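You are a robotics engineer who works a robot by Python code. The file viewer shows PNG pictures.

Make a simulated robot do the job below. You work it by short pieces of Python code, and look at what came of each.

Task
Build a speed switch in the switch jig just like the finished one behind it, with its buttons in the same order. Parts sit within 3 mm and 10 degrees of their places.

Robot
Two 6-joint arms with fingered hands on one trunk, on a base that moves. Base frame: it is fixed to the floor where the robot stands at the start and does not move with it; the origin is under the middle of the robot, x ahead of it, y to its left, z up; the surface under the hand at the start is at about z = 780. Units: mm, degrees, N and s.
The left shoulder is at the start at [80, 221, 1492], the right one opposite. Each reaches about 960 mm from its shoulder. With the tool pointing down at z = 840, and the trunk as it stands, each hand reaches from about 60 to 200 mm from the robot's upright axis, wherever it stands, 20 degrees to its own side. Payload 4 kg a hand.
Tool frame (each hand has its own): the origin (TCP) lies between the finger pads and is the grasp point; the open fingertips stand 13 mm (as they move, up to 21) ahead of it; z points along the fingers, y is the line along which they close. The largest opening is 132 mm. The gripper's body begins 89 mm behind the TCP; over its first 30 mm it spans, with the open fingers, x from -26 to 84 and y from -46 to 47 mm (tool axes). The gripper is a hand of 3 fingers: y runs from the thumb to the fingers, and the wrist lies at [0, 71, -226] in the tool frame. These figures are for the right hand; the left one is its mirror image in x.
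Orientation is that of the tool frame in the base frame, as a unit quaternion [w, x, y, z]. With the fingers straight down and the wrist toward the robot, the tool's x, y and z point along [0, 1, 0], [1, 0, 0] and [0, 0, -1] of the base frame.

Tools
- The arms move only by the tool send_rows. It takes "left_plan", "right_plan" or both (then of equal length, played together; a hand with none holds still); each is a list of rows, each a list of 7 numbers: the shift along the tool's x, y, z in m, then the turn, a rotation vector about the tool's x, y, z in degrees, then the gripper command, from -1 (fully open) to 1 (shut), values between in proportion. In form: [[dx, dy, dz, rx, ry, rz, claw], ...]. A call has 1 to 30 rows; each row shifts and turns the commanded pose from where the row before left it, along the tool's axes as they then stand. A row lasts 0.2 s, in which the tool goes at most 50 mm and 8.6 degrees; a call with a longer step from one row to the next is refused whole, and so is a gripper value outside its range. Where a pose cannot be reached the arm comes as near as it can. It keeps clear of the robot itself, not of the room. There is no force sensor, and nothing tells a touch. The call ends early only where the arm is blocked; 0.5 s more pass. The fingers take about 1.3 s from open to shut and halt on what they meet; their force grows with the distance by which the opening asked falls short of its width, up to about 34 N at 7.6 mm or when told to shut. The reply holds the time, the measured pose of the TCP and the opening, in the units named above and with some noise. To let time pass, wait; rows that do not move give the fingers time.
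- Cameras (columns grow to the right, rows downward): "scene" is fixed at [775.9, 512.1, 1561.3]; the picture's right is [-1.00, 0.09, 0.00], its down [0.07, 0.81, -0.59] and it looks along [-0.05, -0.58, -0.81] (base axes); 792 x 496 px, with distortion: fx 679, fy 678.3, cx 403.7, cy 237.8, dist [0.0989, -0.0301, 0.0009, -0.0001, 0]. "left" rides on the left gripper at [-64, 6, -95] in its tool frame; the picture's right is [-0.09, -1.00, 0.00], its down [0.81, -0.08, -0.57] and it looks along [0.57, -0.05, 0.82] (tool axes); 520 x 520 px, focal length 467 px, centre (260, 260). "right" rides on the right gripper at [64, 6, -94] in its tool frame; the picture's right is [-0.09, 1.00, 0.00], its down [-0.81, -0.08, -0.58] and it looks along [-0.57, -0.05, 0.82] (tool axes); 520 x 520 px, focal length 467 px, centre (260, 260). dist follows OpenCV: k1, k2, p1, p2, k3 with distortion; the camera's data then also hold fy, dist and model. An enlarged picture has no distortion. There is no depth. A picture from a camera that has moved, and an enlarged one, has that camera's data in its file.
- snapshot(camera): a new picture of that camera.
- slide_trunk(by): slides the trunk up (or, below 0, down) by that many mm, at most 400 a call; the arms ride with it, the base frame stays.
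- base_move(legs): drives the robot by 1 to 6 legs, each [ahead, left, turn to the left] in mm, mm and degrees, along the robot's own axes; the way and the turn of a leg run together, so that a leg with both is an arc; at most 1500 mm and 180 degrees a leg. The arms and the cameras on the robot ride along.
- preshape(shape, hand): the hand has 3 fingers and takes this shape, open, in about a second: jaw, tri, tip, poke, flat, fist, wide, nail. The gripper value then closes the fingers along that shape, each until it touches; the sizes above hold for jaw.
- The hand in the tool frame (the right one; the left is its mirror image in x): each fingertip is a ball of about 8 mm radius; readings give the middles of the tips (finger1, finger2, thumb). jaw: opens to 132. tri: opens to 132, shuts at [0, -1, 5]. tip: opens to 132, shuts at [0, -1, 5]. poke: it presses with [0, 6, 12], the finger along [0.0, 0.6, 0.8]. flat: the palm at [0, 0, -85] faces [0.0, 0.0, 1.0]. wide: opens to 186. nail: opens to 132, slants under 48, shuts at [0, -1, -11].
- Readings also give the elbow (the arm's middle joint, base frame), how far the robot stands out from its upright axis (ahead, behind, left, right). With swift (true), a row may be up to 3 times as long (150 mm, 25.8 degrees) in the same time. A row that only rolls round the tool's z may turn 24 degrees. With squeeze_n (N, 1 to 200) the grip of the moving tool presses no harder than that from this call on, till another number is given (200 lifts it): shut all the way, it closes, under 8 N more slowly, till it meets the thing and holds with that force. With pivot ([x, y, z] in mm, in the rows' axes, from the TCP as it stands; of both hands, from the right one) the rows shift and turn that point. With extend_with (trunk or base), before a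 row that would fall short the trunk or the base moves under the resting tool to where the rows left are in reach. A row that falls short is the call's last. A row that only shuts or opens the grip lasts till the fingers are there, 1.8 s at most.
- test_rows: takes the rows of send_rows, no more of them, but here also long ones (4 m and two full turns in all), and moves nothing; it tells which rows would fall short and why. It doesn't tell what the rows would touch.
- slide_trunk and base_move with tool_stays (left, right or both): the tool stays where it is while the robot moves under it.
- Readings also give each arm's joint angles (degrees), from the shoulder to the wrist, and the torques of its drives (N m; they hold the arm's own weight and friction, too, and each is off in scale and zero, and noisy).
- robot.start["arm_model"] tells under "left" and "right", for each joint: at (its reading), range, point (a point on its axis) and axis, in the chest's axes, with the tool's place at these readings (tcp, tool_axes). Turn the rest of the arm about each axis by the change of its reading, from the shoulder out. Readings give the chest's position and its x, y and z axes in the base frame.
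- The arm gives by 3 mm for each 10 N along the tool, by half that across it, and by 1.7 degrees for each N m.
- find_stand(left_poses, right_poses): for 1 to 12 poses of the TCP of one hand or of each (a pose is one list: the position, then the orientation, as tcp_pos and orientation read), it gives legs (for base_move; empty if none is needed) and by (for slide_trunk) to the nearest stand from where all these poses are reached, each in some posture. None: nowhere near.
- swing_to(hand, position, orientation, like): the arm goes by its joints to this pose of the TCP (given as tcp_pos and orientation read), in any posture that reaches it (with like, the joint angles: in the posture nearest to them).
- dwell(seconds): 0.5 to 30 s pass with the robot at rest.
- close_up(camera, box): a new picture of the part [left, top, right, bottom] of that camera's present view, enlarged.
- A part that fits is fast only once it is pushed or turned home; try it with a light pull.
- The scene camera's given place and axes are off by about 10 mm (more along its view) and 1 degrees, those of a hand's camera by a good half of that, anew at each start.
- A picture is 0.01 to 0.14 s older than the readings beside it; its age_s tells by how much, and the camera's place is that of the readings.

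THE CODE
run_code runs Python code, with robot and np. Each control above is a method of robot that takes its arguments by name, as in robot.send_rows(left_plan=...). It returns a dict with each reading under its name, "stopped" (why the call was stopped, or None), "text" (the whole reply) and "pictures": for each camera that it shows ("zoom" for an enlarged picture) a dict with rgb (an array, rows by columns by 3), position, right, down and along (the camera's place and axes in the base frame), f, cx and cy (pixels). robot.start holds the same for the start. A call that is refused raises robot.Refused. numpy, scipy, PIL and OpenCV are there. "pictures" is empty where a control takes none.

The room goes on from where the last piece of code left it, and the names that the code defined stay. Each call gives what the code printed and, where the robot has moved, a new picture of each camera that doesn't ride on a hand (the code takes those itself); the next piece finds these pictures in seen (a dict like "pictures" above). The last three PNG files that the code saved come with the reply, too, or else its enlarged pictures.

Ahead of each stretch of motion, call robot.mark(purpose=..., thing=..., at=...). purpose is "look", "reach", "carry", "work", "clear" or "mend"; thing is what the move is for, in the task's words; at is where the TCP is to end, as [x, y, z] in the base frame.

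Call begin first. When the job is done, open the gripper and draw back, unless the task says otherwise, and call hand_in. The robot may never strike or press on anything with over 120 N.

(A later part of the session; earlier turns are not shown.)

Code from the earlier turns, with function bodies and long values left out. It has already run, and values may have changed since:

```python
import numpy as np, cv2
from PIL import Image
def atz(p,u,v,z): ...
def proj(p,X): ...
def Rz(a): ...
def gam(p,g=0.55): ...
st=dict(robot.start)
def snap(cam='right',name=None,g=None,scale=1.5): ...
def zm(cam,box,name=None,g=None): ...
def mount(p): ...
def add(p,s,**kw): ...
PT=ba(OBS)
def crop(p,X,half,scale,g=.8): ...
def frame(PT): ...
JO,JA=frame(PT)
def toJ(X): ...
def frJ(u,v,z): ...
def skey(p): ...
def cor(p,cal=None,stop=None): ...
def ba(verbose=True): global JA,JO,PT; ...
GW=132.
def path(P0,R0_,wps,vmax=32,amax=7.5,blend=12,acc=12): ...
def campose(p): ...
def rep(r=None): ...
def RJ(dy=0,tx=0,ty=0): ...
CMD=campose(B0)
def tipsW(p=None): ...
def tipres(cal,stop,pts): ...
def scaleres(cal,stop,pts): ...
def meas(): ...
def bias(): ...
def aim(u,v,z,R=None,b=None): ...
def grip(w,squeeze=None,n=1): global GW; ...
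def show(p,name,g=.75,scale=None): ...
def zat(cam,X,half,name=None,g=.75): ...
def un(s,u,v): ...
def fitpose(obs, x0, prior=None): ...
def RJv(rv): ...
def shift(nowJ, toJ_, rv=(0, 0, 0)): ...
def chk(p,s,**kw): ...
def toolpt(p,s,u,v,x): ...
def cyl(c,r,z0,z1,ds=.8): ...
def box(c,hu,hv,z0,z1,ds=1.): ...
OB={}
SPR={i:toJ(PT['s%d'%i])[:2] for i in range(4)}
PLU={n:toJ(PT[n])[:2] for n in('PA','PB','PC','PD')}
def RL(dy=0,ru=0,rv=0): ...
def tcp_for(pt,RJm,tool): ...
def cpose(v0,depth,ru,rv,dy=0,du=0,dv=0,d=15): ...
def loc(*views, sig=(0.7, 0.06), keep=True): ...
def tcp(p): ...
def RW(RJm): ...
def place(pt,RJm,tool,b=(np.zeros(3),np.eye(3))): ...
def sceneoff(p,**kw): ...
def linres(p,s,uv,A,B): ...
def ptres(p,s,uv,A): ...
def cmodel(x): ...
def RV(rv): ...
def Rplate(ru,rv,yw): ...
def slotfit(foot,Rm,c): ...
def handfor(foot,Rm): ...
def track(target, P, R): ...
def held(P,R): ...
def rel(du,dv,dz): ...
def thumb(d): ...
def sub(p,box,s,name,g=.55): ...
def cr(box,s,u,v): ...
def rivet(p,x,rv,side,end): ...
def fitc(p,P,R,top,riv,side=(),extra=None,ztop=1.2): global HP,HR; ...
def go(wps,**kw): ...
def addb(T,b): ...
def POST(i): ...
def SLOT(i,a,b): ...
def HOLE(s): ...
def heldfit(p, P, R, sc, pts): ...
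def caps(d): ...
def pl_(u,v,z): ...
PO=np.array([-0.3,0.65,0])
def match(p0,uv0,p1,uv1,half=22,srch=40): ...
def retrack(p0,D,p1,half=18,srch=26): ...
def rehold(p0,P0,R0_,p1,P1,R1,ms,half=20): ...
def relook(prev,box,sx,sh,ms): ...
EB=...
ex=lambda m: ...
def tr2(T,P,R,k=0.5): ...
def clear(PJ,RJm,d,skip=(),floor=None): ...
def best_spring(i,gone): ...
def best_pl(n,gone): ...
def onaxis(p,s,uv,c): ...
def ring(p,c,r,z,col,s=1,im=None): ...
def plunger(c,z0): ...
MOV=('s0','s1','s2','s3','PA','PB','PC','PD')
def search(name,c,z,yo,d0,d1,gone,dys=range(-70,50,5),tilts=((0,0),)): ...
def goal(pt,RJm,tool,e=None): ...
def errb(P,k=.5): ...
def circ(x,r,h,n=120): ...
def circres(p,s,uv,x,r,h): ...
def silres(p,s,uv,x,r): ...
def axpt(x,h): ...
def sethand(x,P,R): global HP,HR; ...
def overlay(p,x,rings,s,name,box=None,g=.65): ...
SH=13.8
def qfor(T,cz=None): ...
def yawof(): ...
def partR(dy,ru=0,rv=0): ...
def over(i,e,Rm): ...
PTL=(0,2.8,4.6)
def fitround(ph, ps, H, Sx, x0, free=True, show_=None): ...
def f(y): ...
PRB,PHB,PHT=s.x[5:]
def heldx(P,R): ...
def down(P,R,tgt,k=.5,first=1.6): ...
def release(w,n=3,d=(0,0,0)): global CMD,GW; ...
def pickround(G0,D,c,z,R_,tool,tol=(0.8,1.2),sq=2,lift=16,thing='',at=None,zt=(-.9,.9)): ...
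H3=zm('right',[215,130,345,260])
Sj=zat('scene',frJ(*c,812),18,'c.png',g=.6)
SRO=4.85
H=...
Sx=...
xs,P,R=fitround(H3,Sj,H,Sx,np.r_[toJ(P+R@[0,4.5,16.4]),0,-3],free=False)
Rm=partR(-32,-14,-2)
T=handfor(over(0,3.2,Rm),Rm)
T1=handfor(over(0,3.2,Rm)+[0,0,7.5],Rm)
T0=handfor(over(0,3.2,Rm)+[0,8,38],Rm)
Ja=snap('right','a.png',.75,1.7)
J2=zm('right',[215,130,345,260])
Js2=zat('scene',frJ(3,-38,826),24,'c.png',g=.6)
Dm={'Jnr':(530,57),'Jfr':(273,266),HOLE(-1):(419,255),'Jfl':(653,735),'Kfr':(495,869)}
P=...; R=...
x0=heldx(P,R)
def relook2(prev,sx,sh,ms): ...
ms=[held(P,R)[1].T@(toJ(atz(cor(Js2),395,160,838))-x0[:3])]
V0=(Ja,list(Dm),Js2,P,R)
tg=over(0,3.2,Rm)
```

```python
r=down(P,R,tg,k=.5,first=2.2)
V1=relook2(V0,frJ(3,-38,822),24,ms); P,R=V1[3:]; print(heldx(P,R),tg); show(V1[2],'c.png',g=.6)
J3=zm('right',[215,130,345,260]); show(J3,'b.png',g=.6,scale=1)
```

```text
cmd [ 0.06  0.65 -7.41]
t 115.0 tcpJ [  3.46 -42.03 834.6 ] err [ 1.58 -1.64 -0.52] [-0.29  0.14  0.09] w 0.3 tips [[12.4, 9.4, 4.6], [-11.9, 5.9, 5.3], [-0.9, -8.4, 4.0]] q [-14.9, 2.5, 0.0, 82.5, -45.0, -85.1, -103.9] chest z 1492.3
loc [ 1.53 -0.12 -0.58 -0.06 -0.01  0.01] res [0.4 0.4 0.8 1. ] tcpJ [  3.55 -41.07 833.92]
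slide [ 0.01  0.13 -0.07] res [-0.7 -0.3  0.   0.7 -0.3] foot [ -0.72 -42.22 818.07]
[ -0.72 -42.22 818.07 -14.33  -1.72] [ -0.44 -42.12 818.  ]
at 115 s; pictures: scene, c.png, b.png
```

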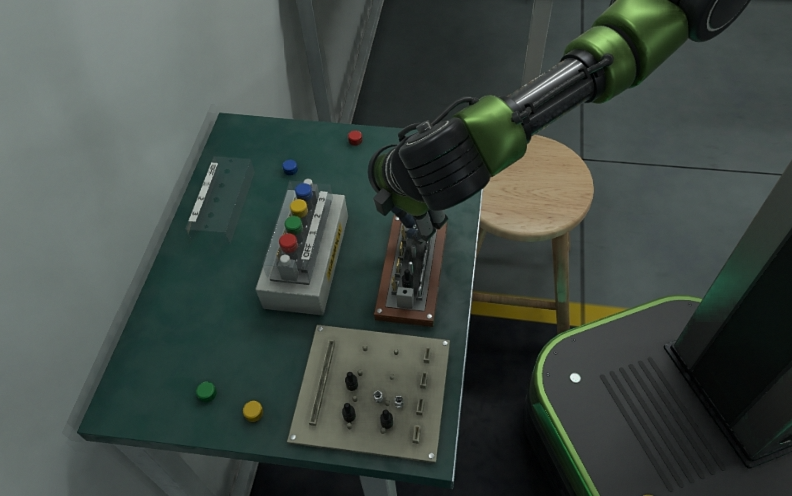

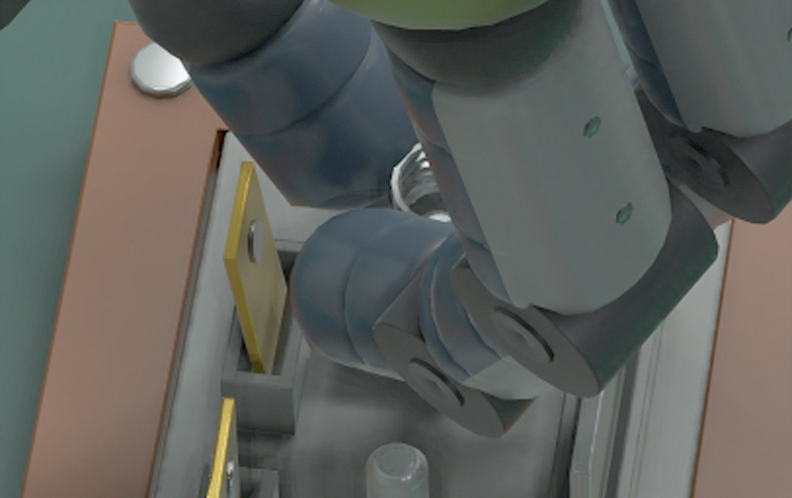

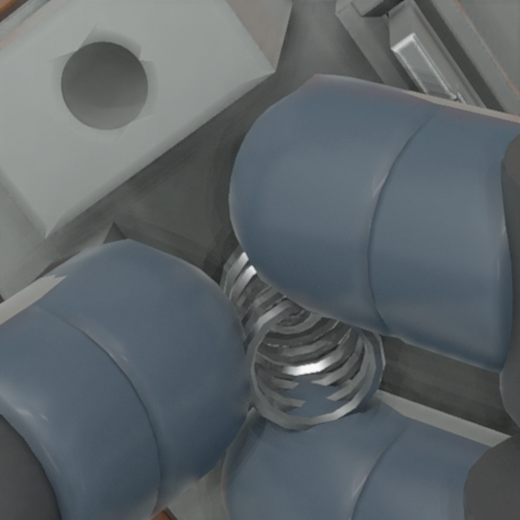

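```python
print(list(OB.keys()),MOV,SPR,PLU)
print({k:np.round(toJ(v),1).tolist() for k,v in PT.items()})
```

```text
['post0', 'slot0', 'post1', 'slot1', 'post2', 'slot2', 'post3', 'slot3', 'block1', 'block-1', 'barslot', 'bar', 'c0', 'peg0_3', 'peg0_43', 'c1', 'peg1_3', 'peg1_43', 's2', 'peg2_3', 'peg2_43', 's3', 'peg3_3', 'peg3_43', 'PA', 'PB', 'PD', 'c2', 'c3', 'ts0', 'ts1', 'ts2', 'ts3', 'trayslot', 'spr3', 'pl3'] ('s0', 's1', 's2', 's3', 'PA', 'PB', 'PC', 'PD') {0: array([-15.85, 142.57]), 1: array([-13.34, 167.94]), 2: array([-10.82, 195.45]), 3: array([ 15.09, 192.2 ])} {'PA': array([ 50.22, 179.23]), 'PB': array([ 45.75, 218.3 ]), 'PC': array([ 17.95, 165.75]), 'PD': array([ -0.16, 220.26])}
{'Hl': [0.0, 63.0, 827.6], 'Hl2': [0.4, 63.5, 827.8], 'Hr': [0.0, -63.0, 827.8], 'Jfl': [33.1, 77.0, 796.1], 'Jfr': [33.0, -77.2, 796.1], 'Jnl': [-33.0, 77.1, 795.9], 'Jnr': [-33.0, -77.1, 795.8], 'Kfl': [107.1, 252.1, 786.1], 'Kfr': [107.1, 107.5, 786.1], 'Knl': [-56.6, 252.3, 786.8], 'Knr': [-56.9, 108.0, 786.1], 'PA': [50.2, 179.2, 818.0], 'PB': [45.7, 218.3, 818.0], 'PC': [18.0, 165.7, 817.9], 'PD': [-0.2, 220.3, 818.0], 'Tnr': [-83.8, -278.6, 773.8], 'b1': [87.2, 142.0, 804.9], 'b2': [87.1, 170.1, 805.0], 'b3': [87.1, 198.4, 804.5], 'ca': [20.8, 31.3, 827.8], 'cb': [20.2, 48.8, 820.1], 'g0': [42.9, 129.2, 791.5], 'g1': [3.2, 129.1, 791.0], 'g2': [3.2, 162.9, 790.9], 'g3': [3.3, 196.9, 791.0], 'green': [226.1, 209.9, 791.9], 'p0': [-0.0, -42.1, 820.9], 'p1': [-0.0, -14.0, 821.1], 'p2': [-0.1, 13.9, 821.0], 'p3': [-0.0, 41.9, 821.1], 'pegA': [43.1, 162.8, 791.2], 'pegB': [43.2, 197.1, 792.0], 'pin1': [22.5, -166.2, 805.8], 'pin2': [22.3, -200.9, 806.8], 'q2': [0.3, 14.3, 821.2], 'q3': [0.4, 42.3, 821.3], 'red': [125.1, -237.1, 793.8], 's0': [-15.9, 142.6, 799.3], 's1': [-16.9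, 167.4, 799.2], 's2': [-10.8, 195.4, 799.1], 's3': [15.1, 192.2, 799.5], 'sa': [21.5, 19.8, 810.0], 'sb': [13.8, 23.8, 804.0], 'yellow': [162.8, 226.6, 791.5]}
at 115 s; pictures: none, as the robot has not moved
```

```python
robot.mark(purpose='clear',thing='spring',at=[float(x) for x in CMD[0]])
release(6)
A=snap('right','a.png',.7); S=zat('scene',frJ(0,-42,812),40,'b.png')
print(toJ(CMD[0]))
```

```text
t 116.4 tcpJ [  3.46 -42.03 834.5 ] err [ 1.58 -1.64 -0.62] [-0.29  0.14  0.09] w 6.8 tips [[12.1, 11.3, 4.7], [-12.1, 11.4, 5.1], [0.6, -12.7, 4.3]] q [-14.9, 2.5, 0.0, 82.5, -45.0, -85.1, -103.9] chest z 1492.3
[  1.88 -40.39 835.12]
at 116 s; pictures: scene, a.png, b.png
```

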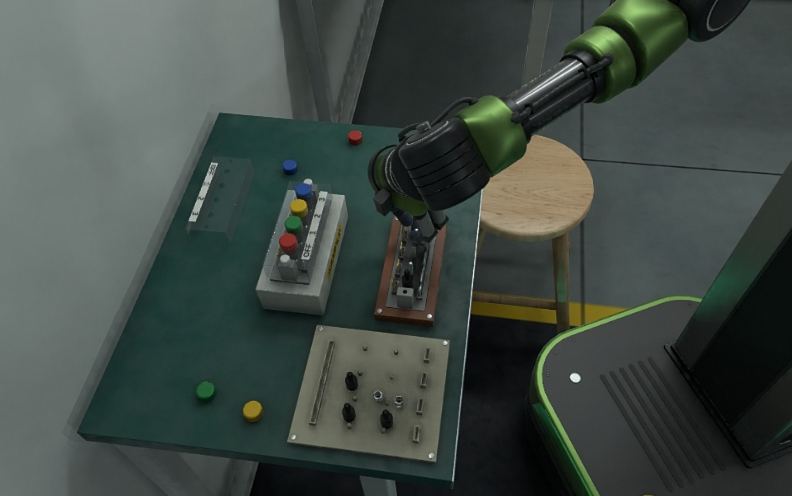

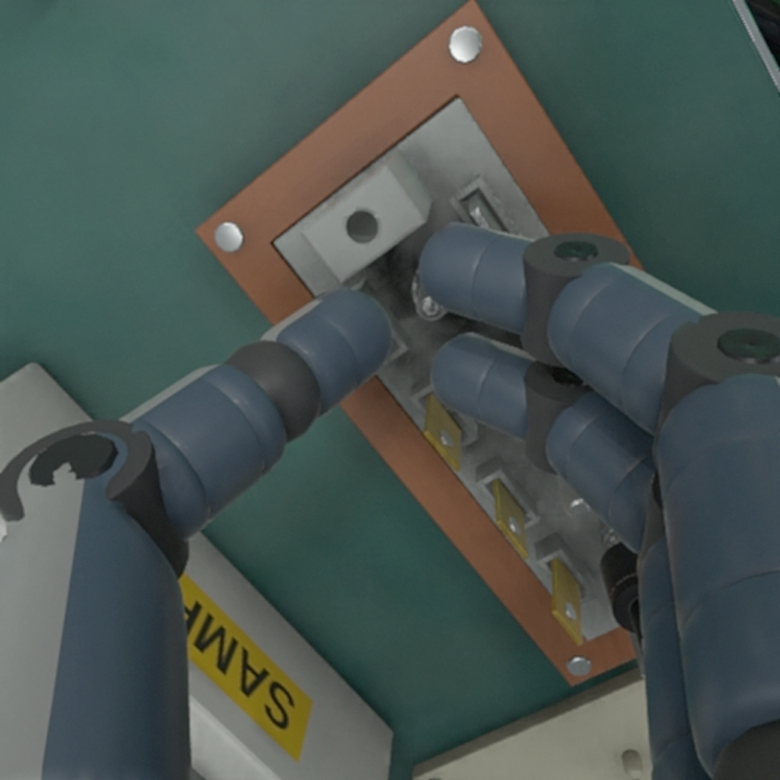

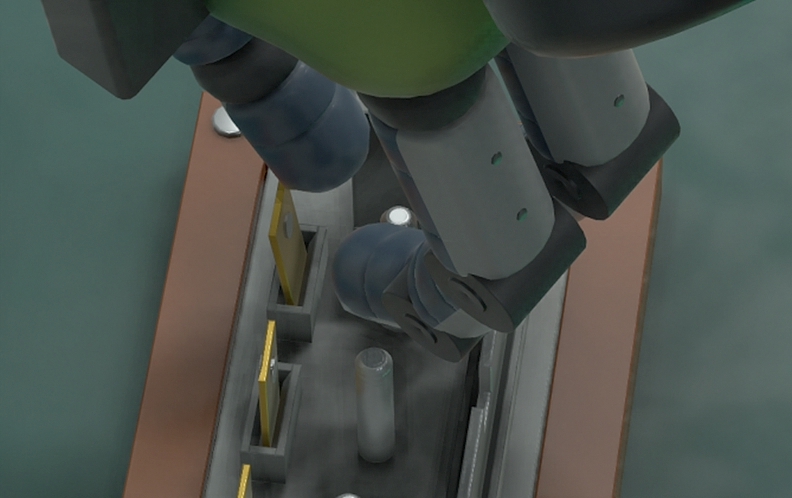

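```python
print(OB['spr3'].min(0),OB['spr3'].max(0),OB['pl3'].min(0),OB['pl3'].max(0))
OB['spr0']=OB['spr3']+np.array([0,-84,0])
print(search('PD',PLU['PD'],799.9,2.8,29.5,27,()))
for dy in (-35,-30,-25,-20,-15,-10,0,10):
    print(dy,search('PD',PLU['PD'],799.9,2.8,29.5,27,(),dys=[dy]))
print(CMD[0],toJ(CMD[0]),GW)
```

```text
[ -4.99  37.01 797.5 ] [  5.   47.  810.7] [ -7.2   34.81 811.1 ] [  7.2  49.2 843.1]
[(2.4, -20, (0, 0), (3.4, 's2'), (2.8, 'peg3_3')), (2.2, -25, (0, 0), (4.7, 's2'), (2.2, 'peg3_3'))]
-35 [(1.2, -35, (0, 0), (3.3, 's3'), (1.2, 'peg3_3'))]
-30 [(1.6, -30, (0, 0), (4.9, 's3'), (1.6, 'peg3_3'))]
-25 [(2.2, -25, (0, 0), (4.7, 's2'), (2.2, 'peg3_3'))]
-20 [(2.4, -20, (0, 0), (3.4, 's2'), (2.8, 'peg3_3'))]
-15 [(1.3, -15, (0, 0), (2.3, 's2'), (3.5, 'peg3_3'))]
-10 [(0.2, -10, (0, 0), (1.2, 's2'), (4.1, 'peg3_3'))]
0 [(-1.7, 0, (0, 0), (-0.7, 's2'), (5.6, 'peg3_3'))]
10 [(-3.3, 10, (0, 0), (-2.3, 's2'), (6.9, 'peg2_3'))]
[741.95 -44.63 835.12] [  1.88 -40.39 835.12] 6
at 116 s; pictures: none, as the robot has not moved
```

```python
c=PLU['PD']; R_=RL(-21)
T=goal([*c,813],R_,PTL)
robot.mark(purpose='reach',thing='plunger',at=[float(x) for x in goal([*c,799.9],R_,PTL)[0]])
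go([rel(0,0,22),(frJ(0,0,876),RW(RL(-28,-6))),(frJ(0,110,874),RW(R_)),goal([*c,850],R_,PTL),goal([*c,833],R_,PTL),T],w=13,wspan=(.15,.6),extra=1)
G0=snap('right','a.png',.7)
for n in ['g0','g1','g2','g3','pegA','pegB','PA','PB','PD','s2','s3','Jnl','Jfl','Knr','Kfr','Knl','Kfl']:
    print(n,np.round((proj(cor(G0),PT[n])[0]+.5)*1.5-.5))
```

```text
t 119.5 tcpJ [  2.59 219.63 817.9 ] err [ 1.93  0.37 -0.9 ] [-0.08  0.09  0.06] w 12.7 tips [[11.3, 13.9, 4.8], [-12.3, 13.3, 5.2], [-0.3, -14.8, 3.9]] q [-32.1, 32.6, 0.0, 37.7, -42.6, -69.8, -82.9] chest z 1492.0
g0 [-53. -75.]
g1 [ 144. -216.]
g2 [264.  13.]
g3 [355. 187.]
pegA [ 84. 118.]
pegB [189. 270.]
PA [ 57. 266.]
PB [210. 420.]
PD [424. 341.]
s2 [418. 161.]
s3 [286. 206.]
Jnl [   92. -1122.]
Jfl [-356. -602.]
Knr [ 457. -723.]
Kfr [-394.  -16.]
Knl [712. 285.]
Kfl [123. 512.]
at 120 s; pictures: scene, a.png
```

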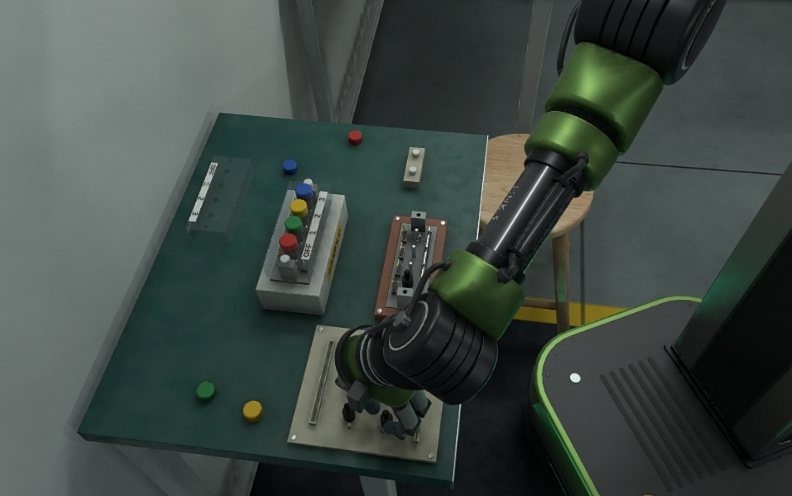

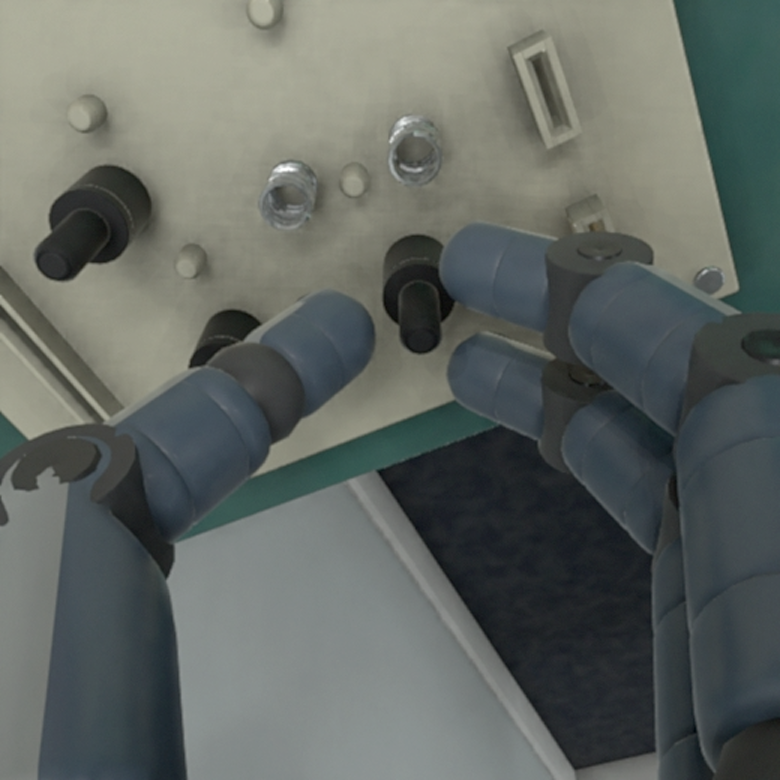

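```python
def tiles(p,D,s=1.5,half=26,z=5,name='t.png',g=.6):
    ims=[]
    for n,uv in D.items():
        c=un(s,*uv); M=np.array([[z*s,0,half*z-z*s*c[0]],[0,z*s,half*z-z*s*c[1]]],float)
        im=cv2.warpAffine(gam(p,g),M,(2*half*z,2*half*z),flags=cv2.INTER_CUBIC).copy()
        cv2.drawMarker(im,(half*z,half*z),(255,0,0),cv2.MARKER_CROSS,10,1); cv2.putText(im,f'{n} {uv[0]:.0f},{uv[1]:.0f}',(3,14),0,.45,(255,255,0),1); ims.append(im)
    while len(ims)%4: ims.append(ims[0]*0)
    Image.fromarray(np.vstack([np.hstack(ims[i:i+4]) for i in range(0,len(ims),4)])).save(name)
D={'g3':(353,182),'pegA':(83,116),'pegB':(188,264),'PA':(54,264),'PD':(422,337),'s2':(415,158),'s3':(286,205),'Knl':(709,279)}
tiles(G0,D)
```

```text
at 120 s; pictures: t.png
```

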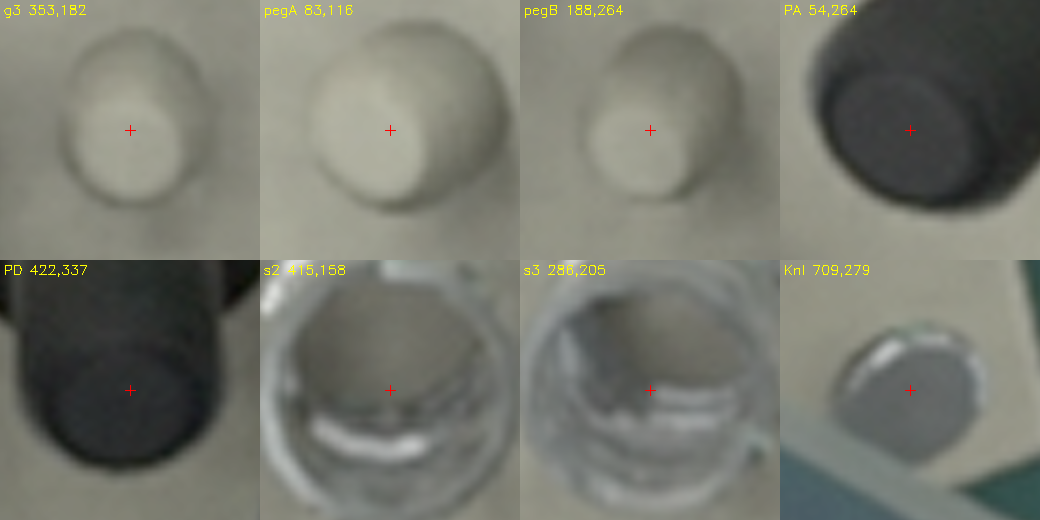

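```python
D={'g3':(352.4,185.4),'pegA':(79.4,117.4),'pegB':(186,267.6),'PA':(52.6,265.4),'PD':(420.4,340.2),'s2':(415,159.5),'s3':(286,205),'Knl':(709,281)}
ok=pickround(G0,D,PLU['PD'],799.9,R_,PTL,sq=3,lift=22,thing='plunger',at=frJ(0,-42,836))
print(ok)
H3=zm('right',[205,110,365,270],'a.png',.55); Sx=zat('scene',frJ(*PLU['PD'],822),32,'b.png',.55)
```

```text
loc [-0.31  0.55  0.06  0.02  0.01 -0.01] res [0.2 0.9 1.  0.7 0.4 0.6 2.  1.9] tcpJ [  1.68 220.11 817.76]
err [ 1.02  0.85 -1.04]
t 120.7 tcpJ [  2.74 217.71 805.5 ] err [ 1.62 -1.04 -0.1 ] [-0.08  0.09  0.06] w 12.7 tips [[11.3, 13.9, 4.8], [-12.3, 13.3, 5.2], [-0.3, -14.8, 3.9]] q [-32.0, 34.7, 0.0, 31.4, -43.7, -66.7, -80.0] chest z 1492.0
loc [ 0.56  1.14 -0.19  0.01 -0.   -0.01] res [0.2 0.5 0.1 0.6 0.2 1.  1.1] tcpJ [  1.98 218.87 804.56]
off in tool [-0.54 -0.3   0.06]
t 121.8 tcpJ [  3.09 218.41 804.2 ] err [ 1.96 -0.34 -1.4 ] [-0.08  0.09  0.06] w 4.5 tips [[11.4, 10.3, 6.1], [-11.5, 9.8, 4.6], [-0.2, -12.2, 4.2]] q [-32.0, 35.0, 0.0, 30.7, -43.9, -66.4, -79.7] chest z 1492.0
t 123.3 tcpJ [  1.69 220.34 825.5 ] err [ 0.57  1.59 -2.1 ] [-0.08  0.09  0.06] w 4.0 tips [[11.4, 10.3, 6.1], [-11.6, 9.4, 6.2], [0.5, -13.3, 3.9]] q [-32.1, 31.3, 0.0, 41.4, -42.0, -71.6, -84.7] chest z 1492.0
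True
at 123 s; pictures: scene, a.png, b.png
```

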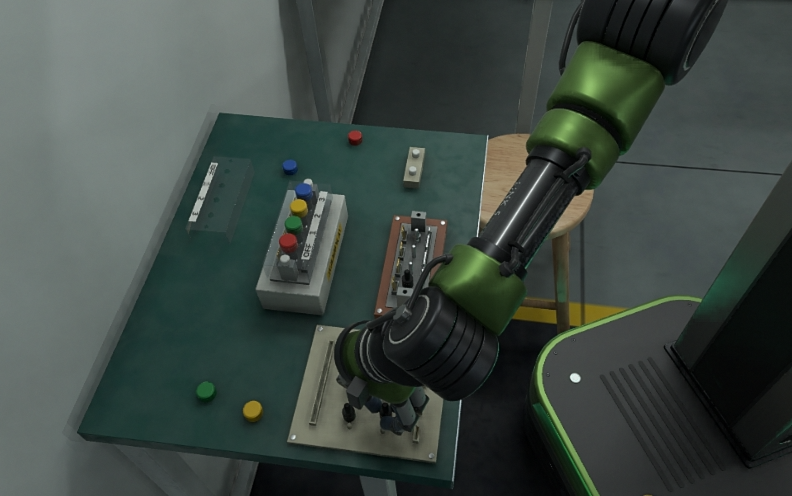

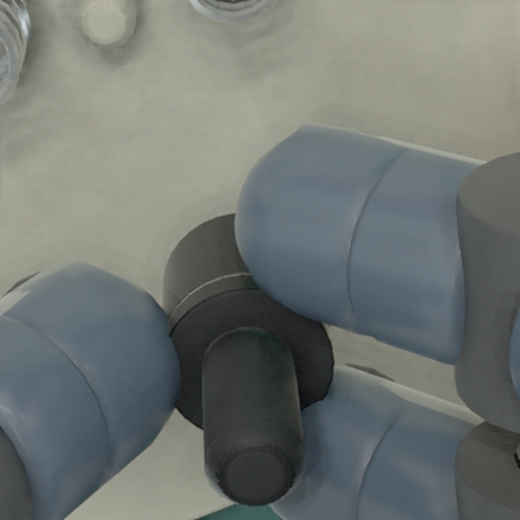

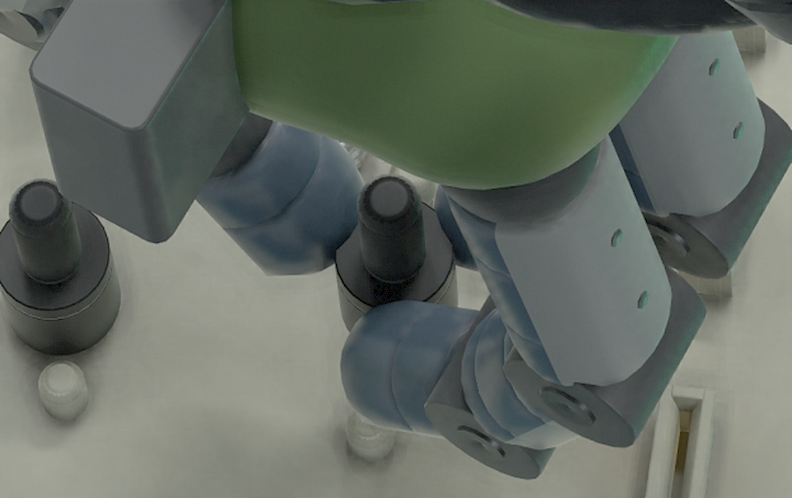

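```python
del OB['PD']
H2=snap('right'); P,R=loc((H2,1,retrack(G0,[k for k in D if k!='PD'],H2,12,20)),keep=False)
print(skey(H2)==skey(H3))
SxP=Sx
u15=lambda u,v:((u+.5)*1.5-.5,(v+.5)*1.5-.5)
H=[('c',u15(256,473),PHT),('r',u15(171,335),PRB,PHB),('r',u15(200,303),PRB,PHB),('r',u15(240,289),PRB,PHB),('r',u15(333,360),PRB,PHB),('r',u15(320,400),PRB,PHB),('r',u15(185,417),PRB,PHB),('r',u15(200,225),PRB,0),('r',u15(172,252),PRB,0)]
Sl=[('c',(389,198),PHT),('r',(336,258),PRB,PHB),('r',(455,258),PRB,PHB),('r',(360,299),PRB,PHB),('r',(440,292),PRB,PHB)]
x,P,R=fitround(H3,SxP,H,Sl,np.r_[PLU['PD'],807,0,0])
overlay(H3,x,[(PRB,PHB),(PRB,0),(2.4,PHT),(3.9,PHB)],1.5,'a.png'); overlay(SxP,x,[(PRB,PHB),(PRB,0),(2.4,PHT),(3.9,PHB)],1.5,'b.png',box=[250,120,550,400])
```

```text
loc [ 0.32  1.28  0.13  0.02 -0.   -0.  ] res [0.5 0.5 0.1 0.3 0.6 0.3 0.6] tcpJ [  1.6  219.61 825.84]
True
res [ 0.3  2.7 -1.6 -0.8 -0.2  0.3 -0.1  1.   0.4  0.5  1.4 -0.1  0.1  0.1 -0.8  0.7 -0.3 -0.2  0.1  0.  -0.1]
part [  0.04 220.78 807.     0.39  -0.97] foot in tool [-0.8   1.76 18.9 ] axis in tool deg [0.79 0.85]
at 123 s; pictures: a.png, b.png
```

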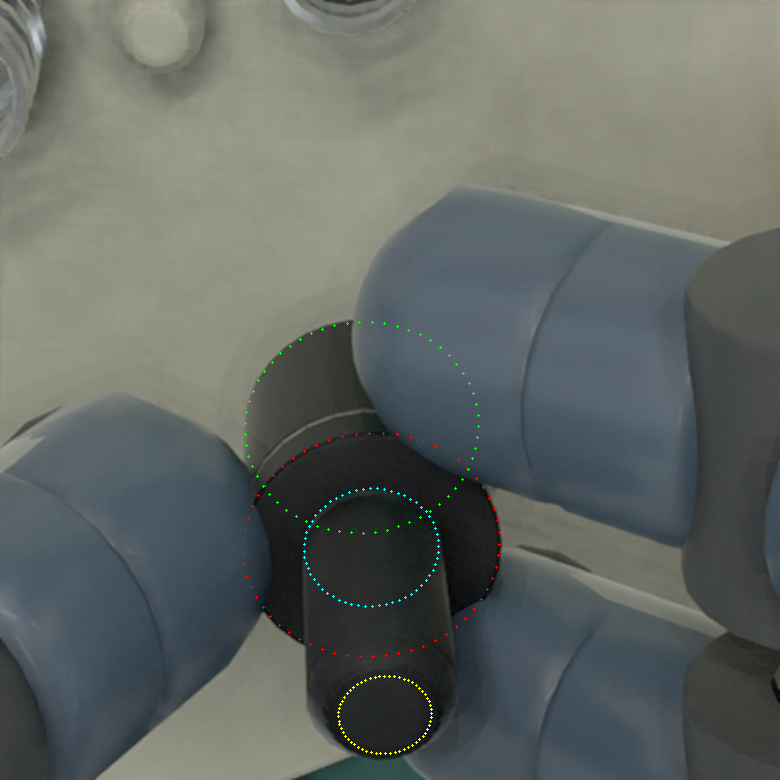

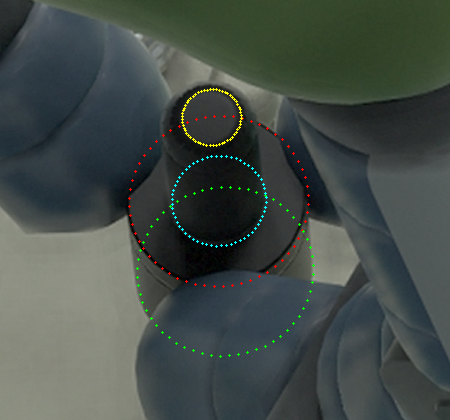

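```python
def placetab(i,es,dys,rus=(0,),rvs=(0,),ds=(21,28.5),skip=()):
    for e_ in es:
        out=[]
        for dy in dys:
          for ru in rus:
            for rv in rvs:
                Rm=partR(dy,ru,rv); T=handfor(over(i,e_,Rm),Rm); PJ=toJ(T[0]); RJm=Rz(-JA)@T[1]
                a=min(clear(PJ,RJm,d,skip=skip+('post%d'%i,))[:2] for d in ds); out.append((a[0],dy,ru,rv,a[1]))
        print(e_,sorted(out,reverse=True)[:5])
placetab(0,(4,6,8),range(-50,25,5))
```

```text
4 [(-0.1, -30, 0, 0, 'block-1'), (-0.2, -25, 0, 0, 'block-1'), (-1.3, -20, 0, 0, 'block-1'), (-1.5, -35, 0, 0, 'block-1'), (-2.3, -15, 0, 0, 'block-1')]
6 [(-0.7, -25, 0, 0, 'block-1'), (-0.8, -30, 0, 0, 'block-1'), (-1.9, -20, 0, 0, 'block-1'), (-2.3, -35, 0, 0, 'block-1'), (-3.0, -15, 0, 0, 'block-1')]
8 [(-1.0, -30, 0, 0, 'block-1'), (-1.9, -20, 0, 0, 'block-1'), (-1.9, -25, 0, 0, 'c1'), (-2.5, -35, 0, 0, 'block-1'), (-3.0, -15, 0, 0, 'block-1')]
at 123 s; pictures: none, as the robot has not moved
```

```python
for ds in ((21,),(25,),(27,)):
    print(ds); placetab(0,(3,4),range(-34,-20,2),rus=(0,-2,-4,-6),rvs=(-3,0,3),ds=ds)
print(st['right_fingertips'] if 'right_fingertips' in st else [k for k in st])
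```

```text
(21,)
3 [(2.5, -30, -6, -3, 'block-1'), (2.4, -28, -6, 3, 'block-1'), (2.4, -30, -6, 0, 'block-1'), (2.2, -28, -6, 0, 'block-1'), (2.2, -32, -6, -3, 'block-1')]
4 [(2.1, -30, -6, -3, 'block-1'), (1.8, -28, -6, 3, 'block-1'), (1.8, -30, -6, 0, 'block-1'), (1.7, -28, -6, 0, 'block-1'), (1.7, -32, -6, -3, 'block-1')]
(25,)
3 [(3.0, -26, -6, -3, 'block-1'), (2.8, -26, -6, 0, 'block-1'), (2.6, -24, -6, 3, 'c1'), (2.6, -24, -6, 0, 'block-1'), (2.6, -26, -6, 3, 'block-1')]
4 [(2.4, -26, -6, -3, 'block-1'), (2.2, -26, -6, 0, 'block-1'), (2.1, -24, -6, 0, 'block-1'), (2.1, -24, -6, -3, 'block-1'), (2.0, -26, -4, -3, 'block-1')]
(27,)
3 [(3.2, -24, -6, 0, 'block-1'), (3.2, -24, -6, -3, 'block-1'), (2.9, -26, -6, -3, 'block-1'), (2.8, -22, -6, 0, 'block-1'), (2.8, -24, -4, 0, 'block-1')]
4 [(2.8, -24, -6, -3, 'block-1'), (2.6, -24, -6, 0, 'c1'), (2.4, -24, -4, -3, 'block-1'), (2.3, -22, -6, 0, 'block-1'), (2.3, -22, -6, -3, 'block-1')]
[[11.4, 10.3, 6.1], [-11.6, 9.4, 6.2], [0.5, -13.3, 3.9]]
at 123 s; pictures: none, as the robot has not moved
```

```python
Rm=partR(-28,-4,0)
T=addb(handfor(over(0,-4,Rm),Rm),-EB); T2=addb(handfor(over(0,-16,Rm),Rm),-EB)
robot.mark(purpose='carry',thing='plunger',at=[float(x) for x in handfor(over(0,3.5,Rm),Rm)[0]])
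go([rel(0,-4,22),(frJ(1,130,874),RW(RL(-24,-2))),(frJ(1,10,874),T[1]),T2,T],extra=1)
I0=snap('right','a.png',.7); Is=zat('scene',frJ(0,-42,826),32,'b.png',.55)
LM={'Jnr':0,'Jfr':0,'Jnl':0,'Jfl':0}
for n in ['Jnr','Jfr','Jnl','Jfl']: print(n,np.round((proj(cor(I0),PT[n])[0]+.5)*1.5-.5))
for n,X in (('H',HOLE(-1)),('p0',POST(0)),('p1',POST(1))): print(n,X,np.round((proj(cor(I0),frJ(*X))[0]+.5)*1.5-.5))
```

```text
t 126.2 tcpJ [  0.62 -41.38 843.2 ] err [ 1.43 -0.2  -2.03] [-0.22  0.02  0.12] w 3.9 tips [[11.4, 10.3, 6.1], [-11.6, 9.4, 6.2], [-0.2, -11.0, 4.1]] q [-12.7, -2.5, 0.0, 90.9, -40.4, -78.6, -107.3] chest z 1493.8
Jnr [459.  24.]
Jfr [215. 196.]
Jnl [721. 516.]
Jfl [522. 597.]
H (np.float64(-0.6779999999999999), np.float64(-62.35), 827.7) [358. 211.]
p0 (np.float64(-0.552), np.float64(-41.35), 821.1) [416. 286.]
p1 (np.float64(-0.384), np.float64(-13.35), 821.1) [481. 384.]
at 126 s; pictures: scene, a.png, b.png
```

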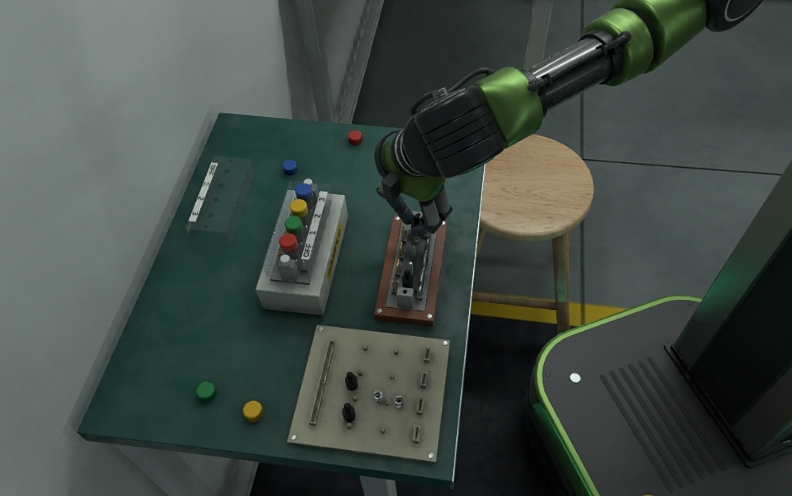

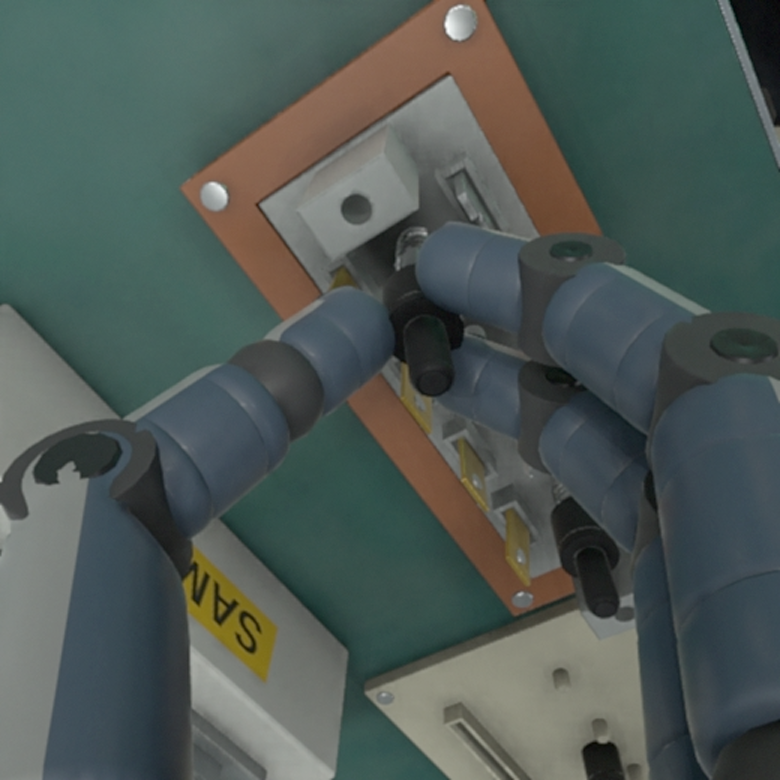

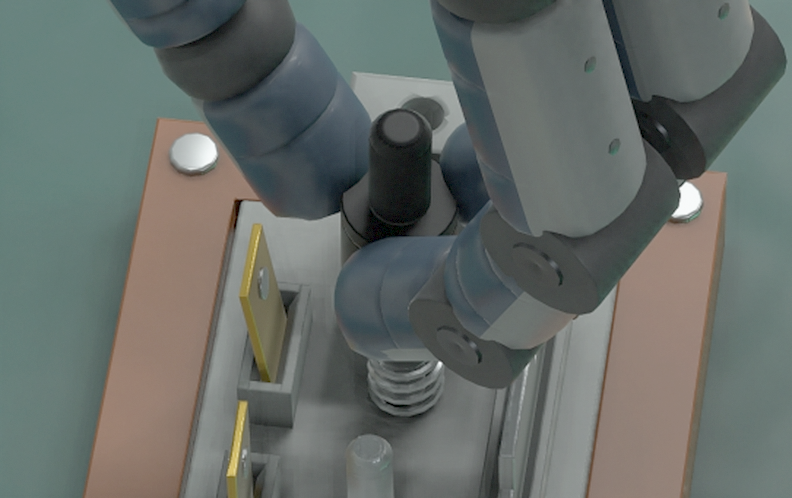

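```python
Dj={'Jnr':(460.5,22),'Jfr':(214.5,196),'Jfl':(523,598),HOLE(-1):(356.5,208.5),'Kfr':(385,697)}
tiles(I0,Dj)
H3=zm('right',[205,110,365,270]); show(H3,'a.png',.55)
for n,X in (('H',HOLE(-1)),('p1',POST(1)),('Jfr',toJ(PT['Jfr']))): print(n,proj(cor(Is),frJ(*X)))
```

```text
H [[421.63 117.64]]
p1 [[369.21 450.42]]
Jfr [[193.3  152.18]]
at 126 s; pictures: t.png, a.png
```

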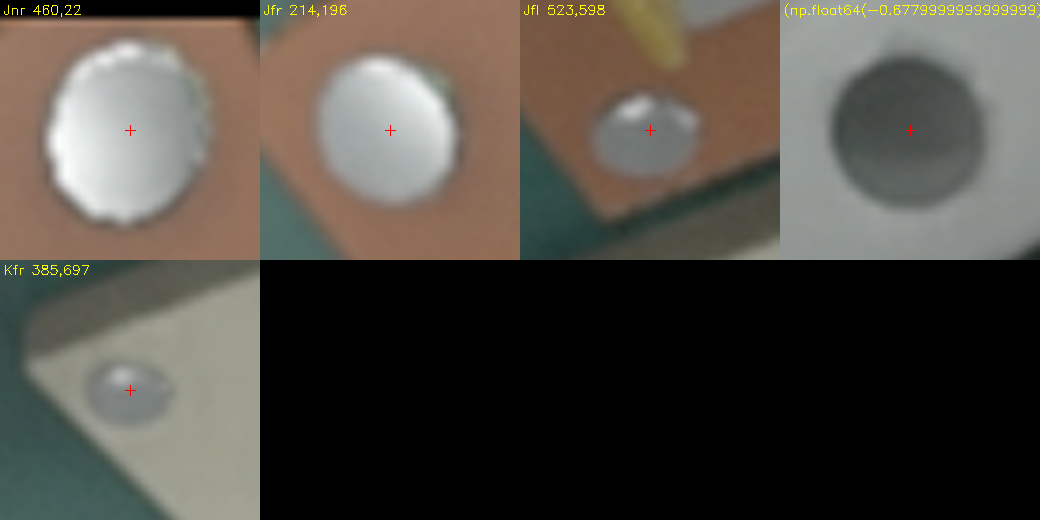

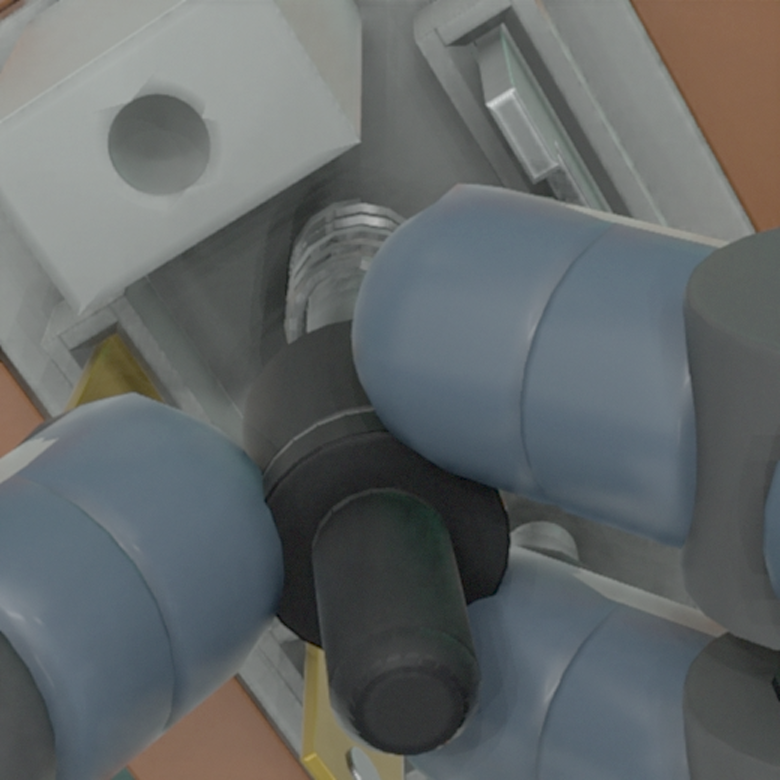

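```python
Dj={'Jnr':(460,23),'Jfr':(213.7,196.4),'Jfl':(522.2,599.6),HOLE(-1):(356.2,209),'Kfr':(385,697.6)}
P,R=loc((I0,1.5,Dj))
H=[('c',(409,709),PHT),('r',(268,505),PRB,PHB),('r',(310,457),PRB,PHB),('r',(370,432),PRB,PHB),('r',(510,530),PRB,PHB),('r',(495,594),PRB,PHB),('r',(290,622),PRB,PHB),('r',(300,338),PRB,0),('r',(256,385),PRB,0),('r',(345,321),PRB,0)]
Sl=[('c',(400,127),PHT),('r',(343,201),PRB,PHB),('r',(456,205),PRB,PHB),('r',(362,236),PRB,PHB),('r',(445,228),PRB,PHB)]
x,P,R=fitround(H3,Is,H,Sl,heldx(P,R))
overlay(H3,x,[(PRB,PHB),(PRB,0),(2.4,PHT),(3.9,PHB)],1.5,'a.png'); overlay(Is,x,[(PRB,PHB),(PRB,0),(2.4,PHT),(3.9,PHB)],1.5,'b.png',box=[250,60,550,440])
print(POST(0), Rz(-JA)@(P-CMD[0]))
```

```text
loc [ 0.22  0.2  -1.02 -0.02  0.01 -0.01] res [0.6 0.4 0.4 2.1 0.6] tcpJ [  1.13 -40.21 843.18]
res [ 1.5  1.8 -1.4 -1.4 -0.2 -0.5  0.9 -0.2  0.2  0.6  0.1 -0.2 -1.2 -1.4 -1.  -0.4 -0.9 -0.2 -1.3  0.5 -0.2 -0.2]
part [ -0.51 -41.31 824.5   -5.56  -1.82] foot in tool [-0.69  1.89 19.05] axis in tool deg [0.44 3.07]
(np.float64(-0.552), np.float64(-41.35), 821.1) [ 2.02 -0.11 -1.65]
at 126 s; pictures: a.png, b.png
```

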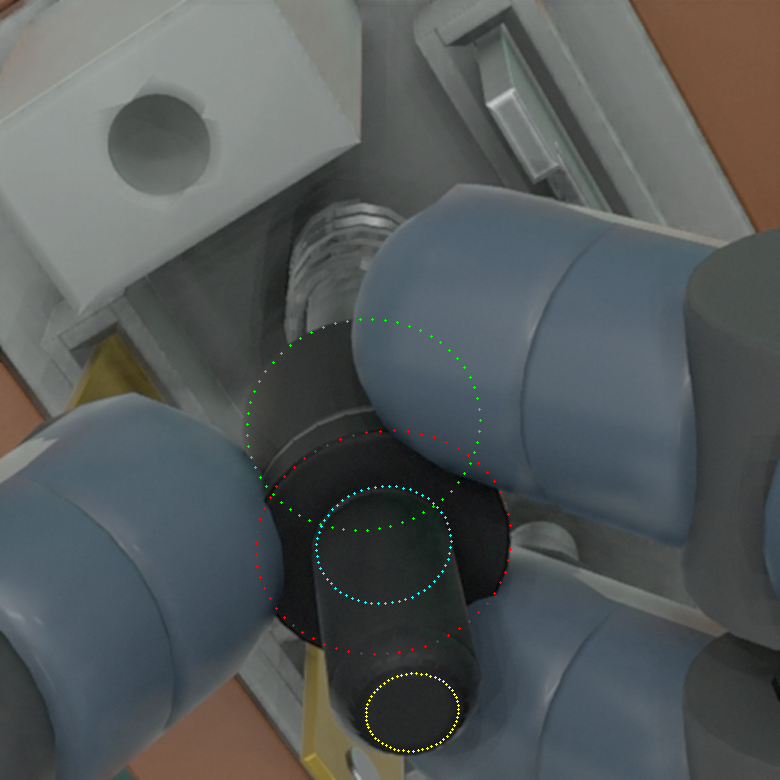

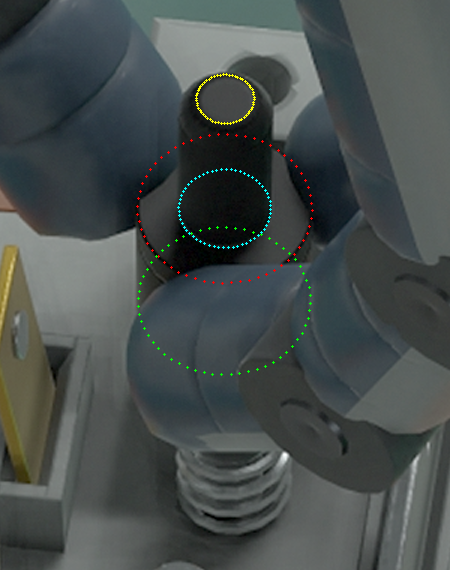

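```python
foot,Rm=held(P,R); tg=over(0,3.5,Rm)+np.array([0,.12,0]); print(tg)
prev=(I0,{k:v for k,v in Dj.items()},Is,P,R)
down(P,R,tg,k=.3)
prev2=relook2(prev,frJ(0,-42,826),32,[np.array([0,0,PHT])])
H3=zm('right',[205,110,365,270]); x=heldx(prev2[3],prev2[4])
overlay(H3,x,[(PRB,PHB),(PRB,0),(2.4,PHT),(3.9,PHB)],1.5,'a.png'); overlay(prev2[2],x,[(PRB,PHB),(PRB,0),(2.4,PHT),(3.9,PHB)],1.5,'b.png',box=[250,60,550,440])
```

```text
[ -0.44 -41.57 817.62]
cmd [ 0.13 -0.3  -7.02]
t 127.5 tcpJ [  1.59 -42.38 836.7 ] err [ 2.26 -0.9  -1.51] [-0.22  0.02  0.12] w 3.9 tips [[11.4, 10.3, 6.1], [-11.6, 9.4, 6.2], [-0.2, -11.0, 4.1]] q [-12.7, -2.5, 0.0, 89.7, -40.6, -77.7, -106.6] chest z 1493.8
loc [ 0.36 -0.54 -0.27 -0.03 -0.    0.02] res [0.2 0.2 0.2 0.5 0.3] tcpJ [  0.74 -42.61 836.71]
slide [ 0.01 -0.01  0.  ] res [ 0.  0.  0. -0.  0.] foot [ -0.94 -42.64 817.62]
at 127 s; pictures: scene, a.png, b.png
```

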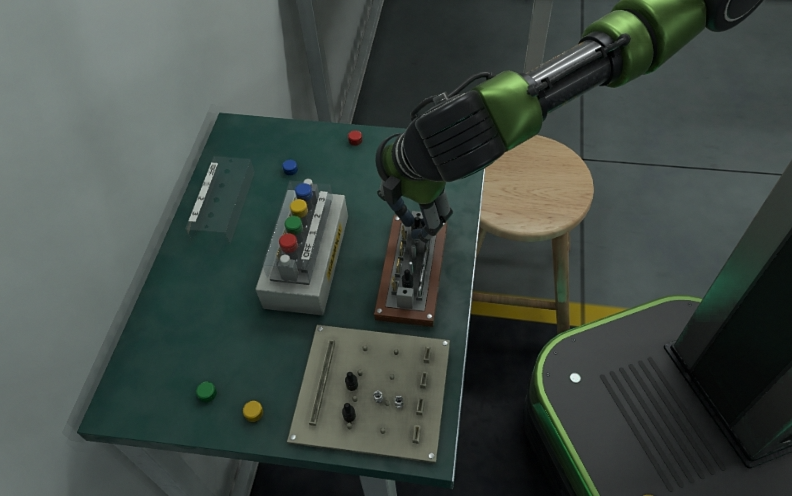

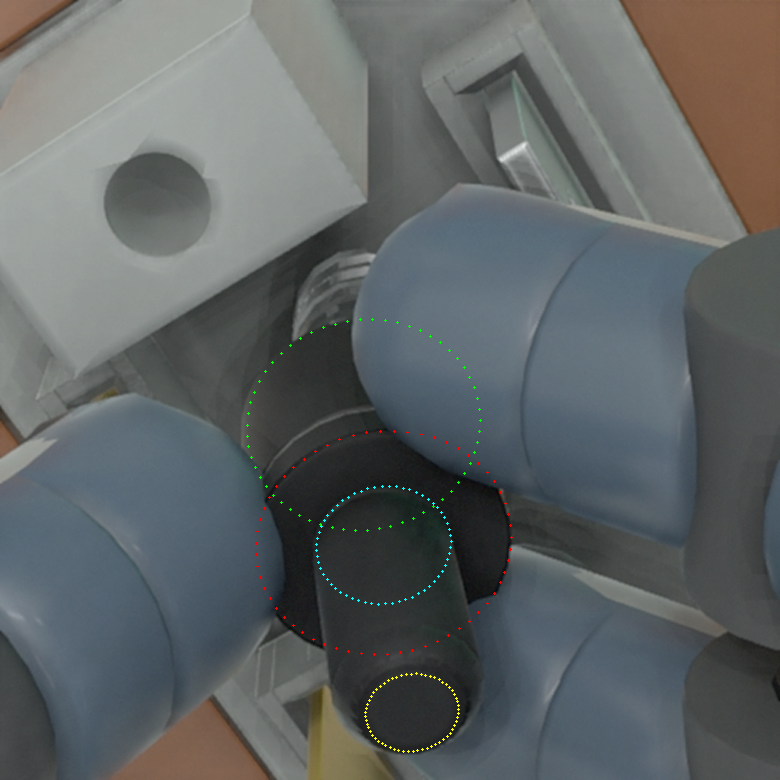

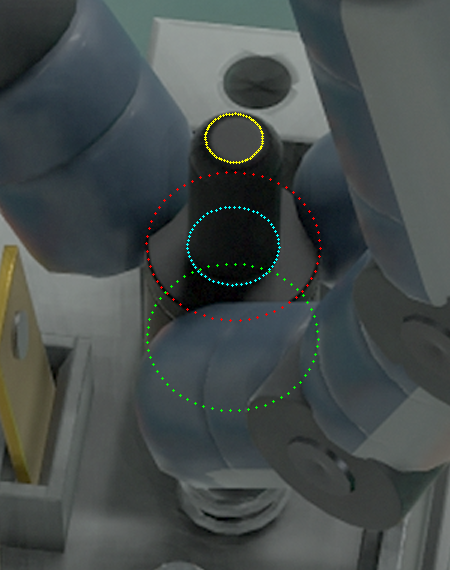

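```python
robot.mark(purpose='clear',thing='plunger',at=[float(x) for x in CMD[0]])
release(11,d=(0,0.5,0))
A=snap('right','a.png',.7); S=zat('scene',frJ(0,-42,826),32,'b.png',.55)
print(proj(cor(S),frJ(POST(0)[0],POST(0)[1],843.2)))
```

```text
t 128.7 tcpJ [  1.63 -42.58 837.  ] err [ 2.31 -1.6  -1.21] [-0.22  0.02  0.12] w 10.3 tips [[10.9, 14.4, 6.7], [-12.1, 13.8, 4.8], [0.1, -14.9, 4.2]] q [-12.6, -2.5, 0.0, 89.8, -40.6, -77.7, -106.7] chest z 1493.8
[[397.18 171.48]]
at 129 s; pictures: scene, a.png, b.png
```

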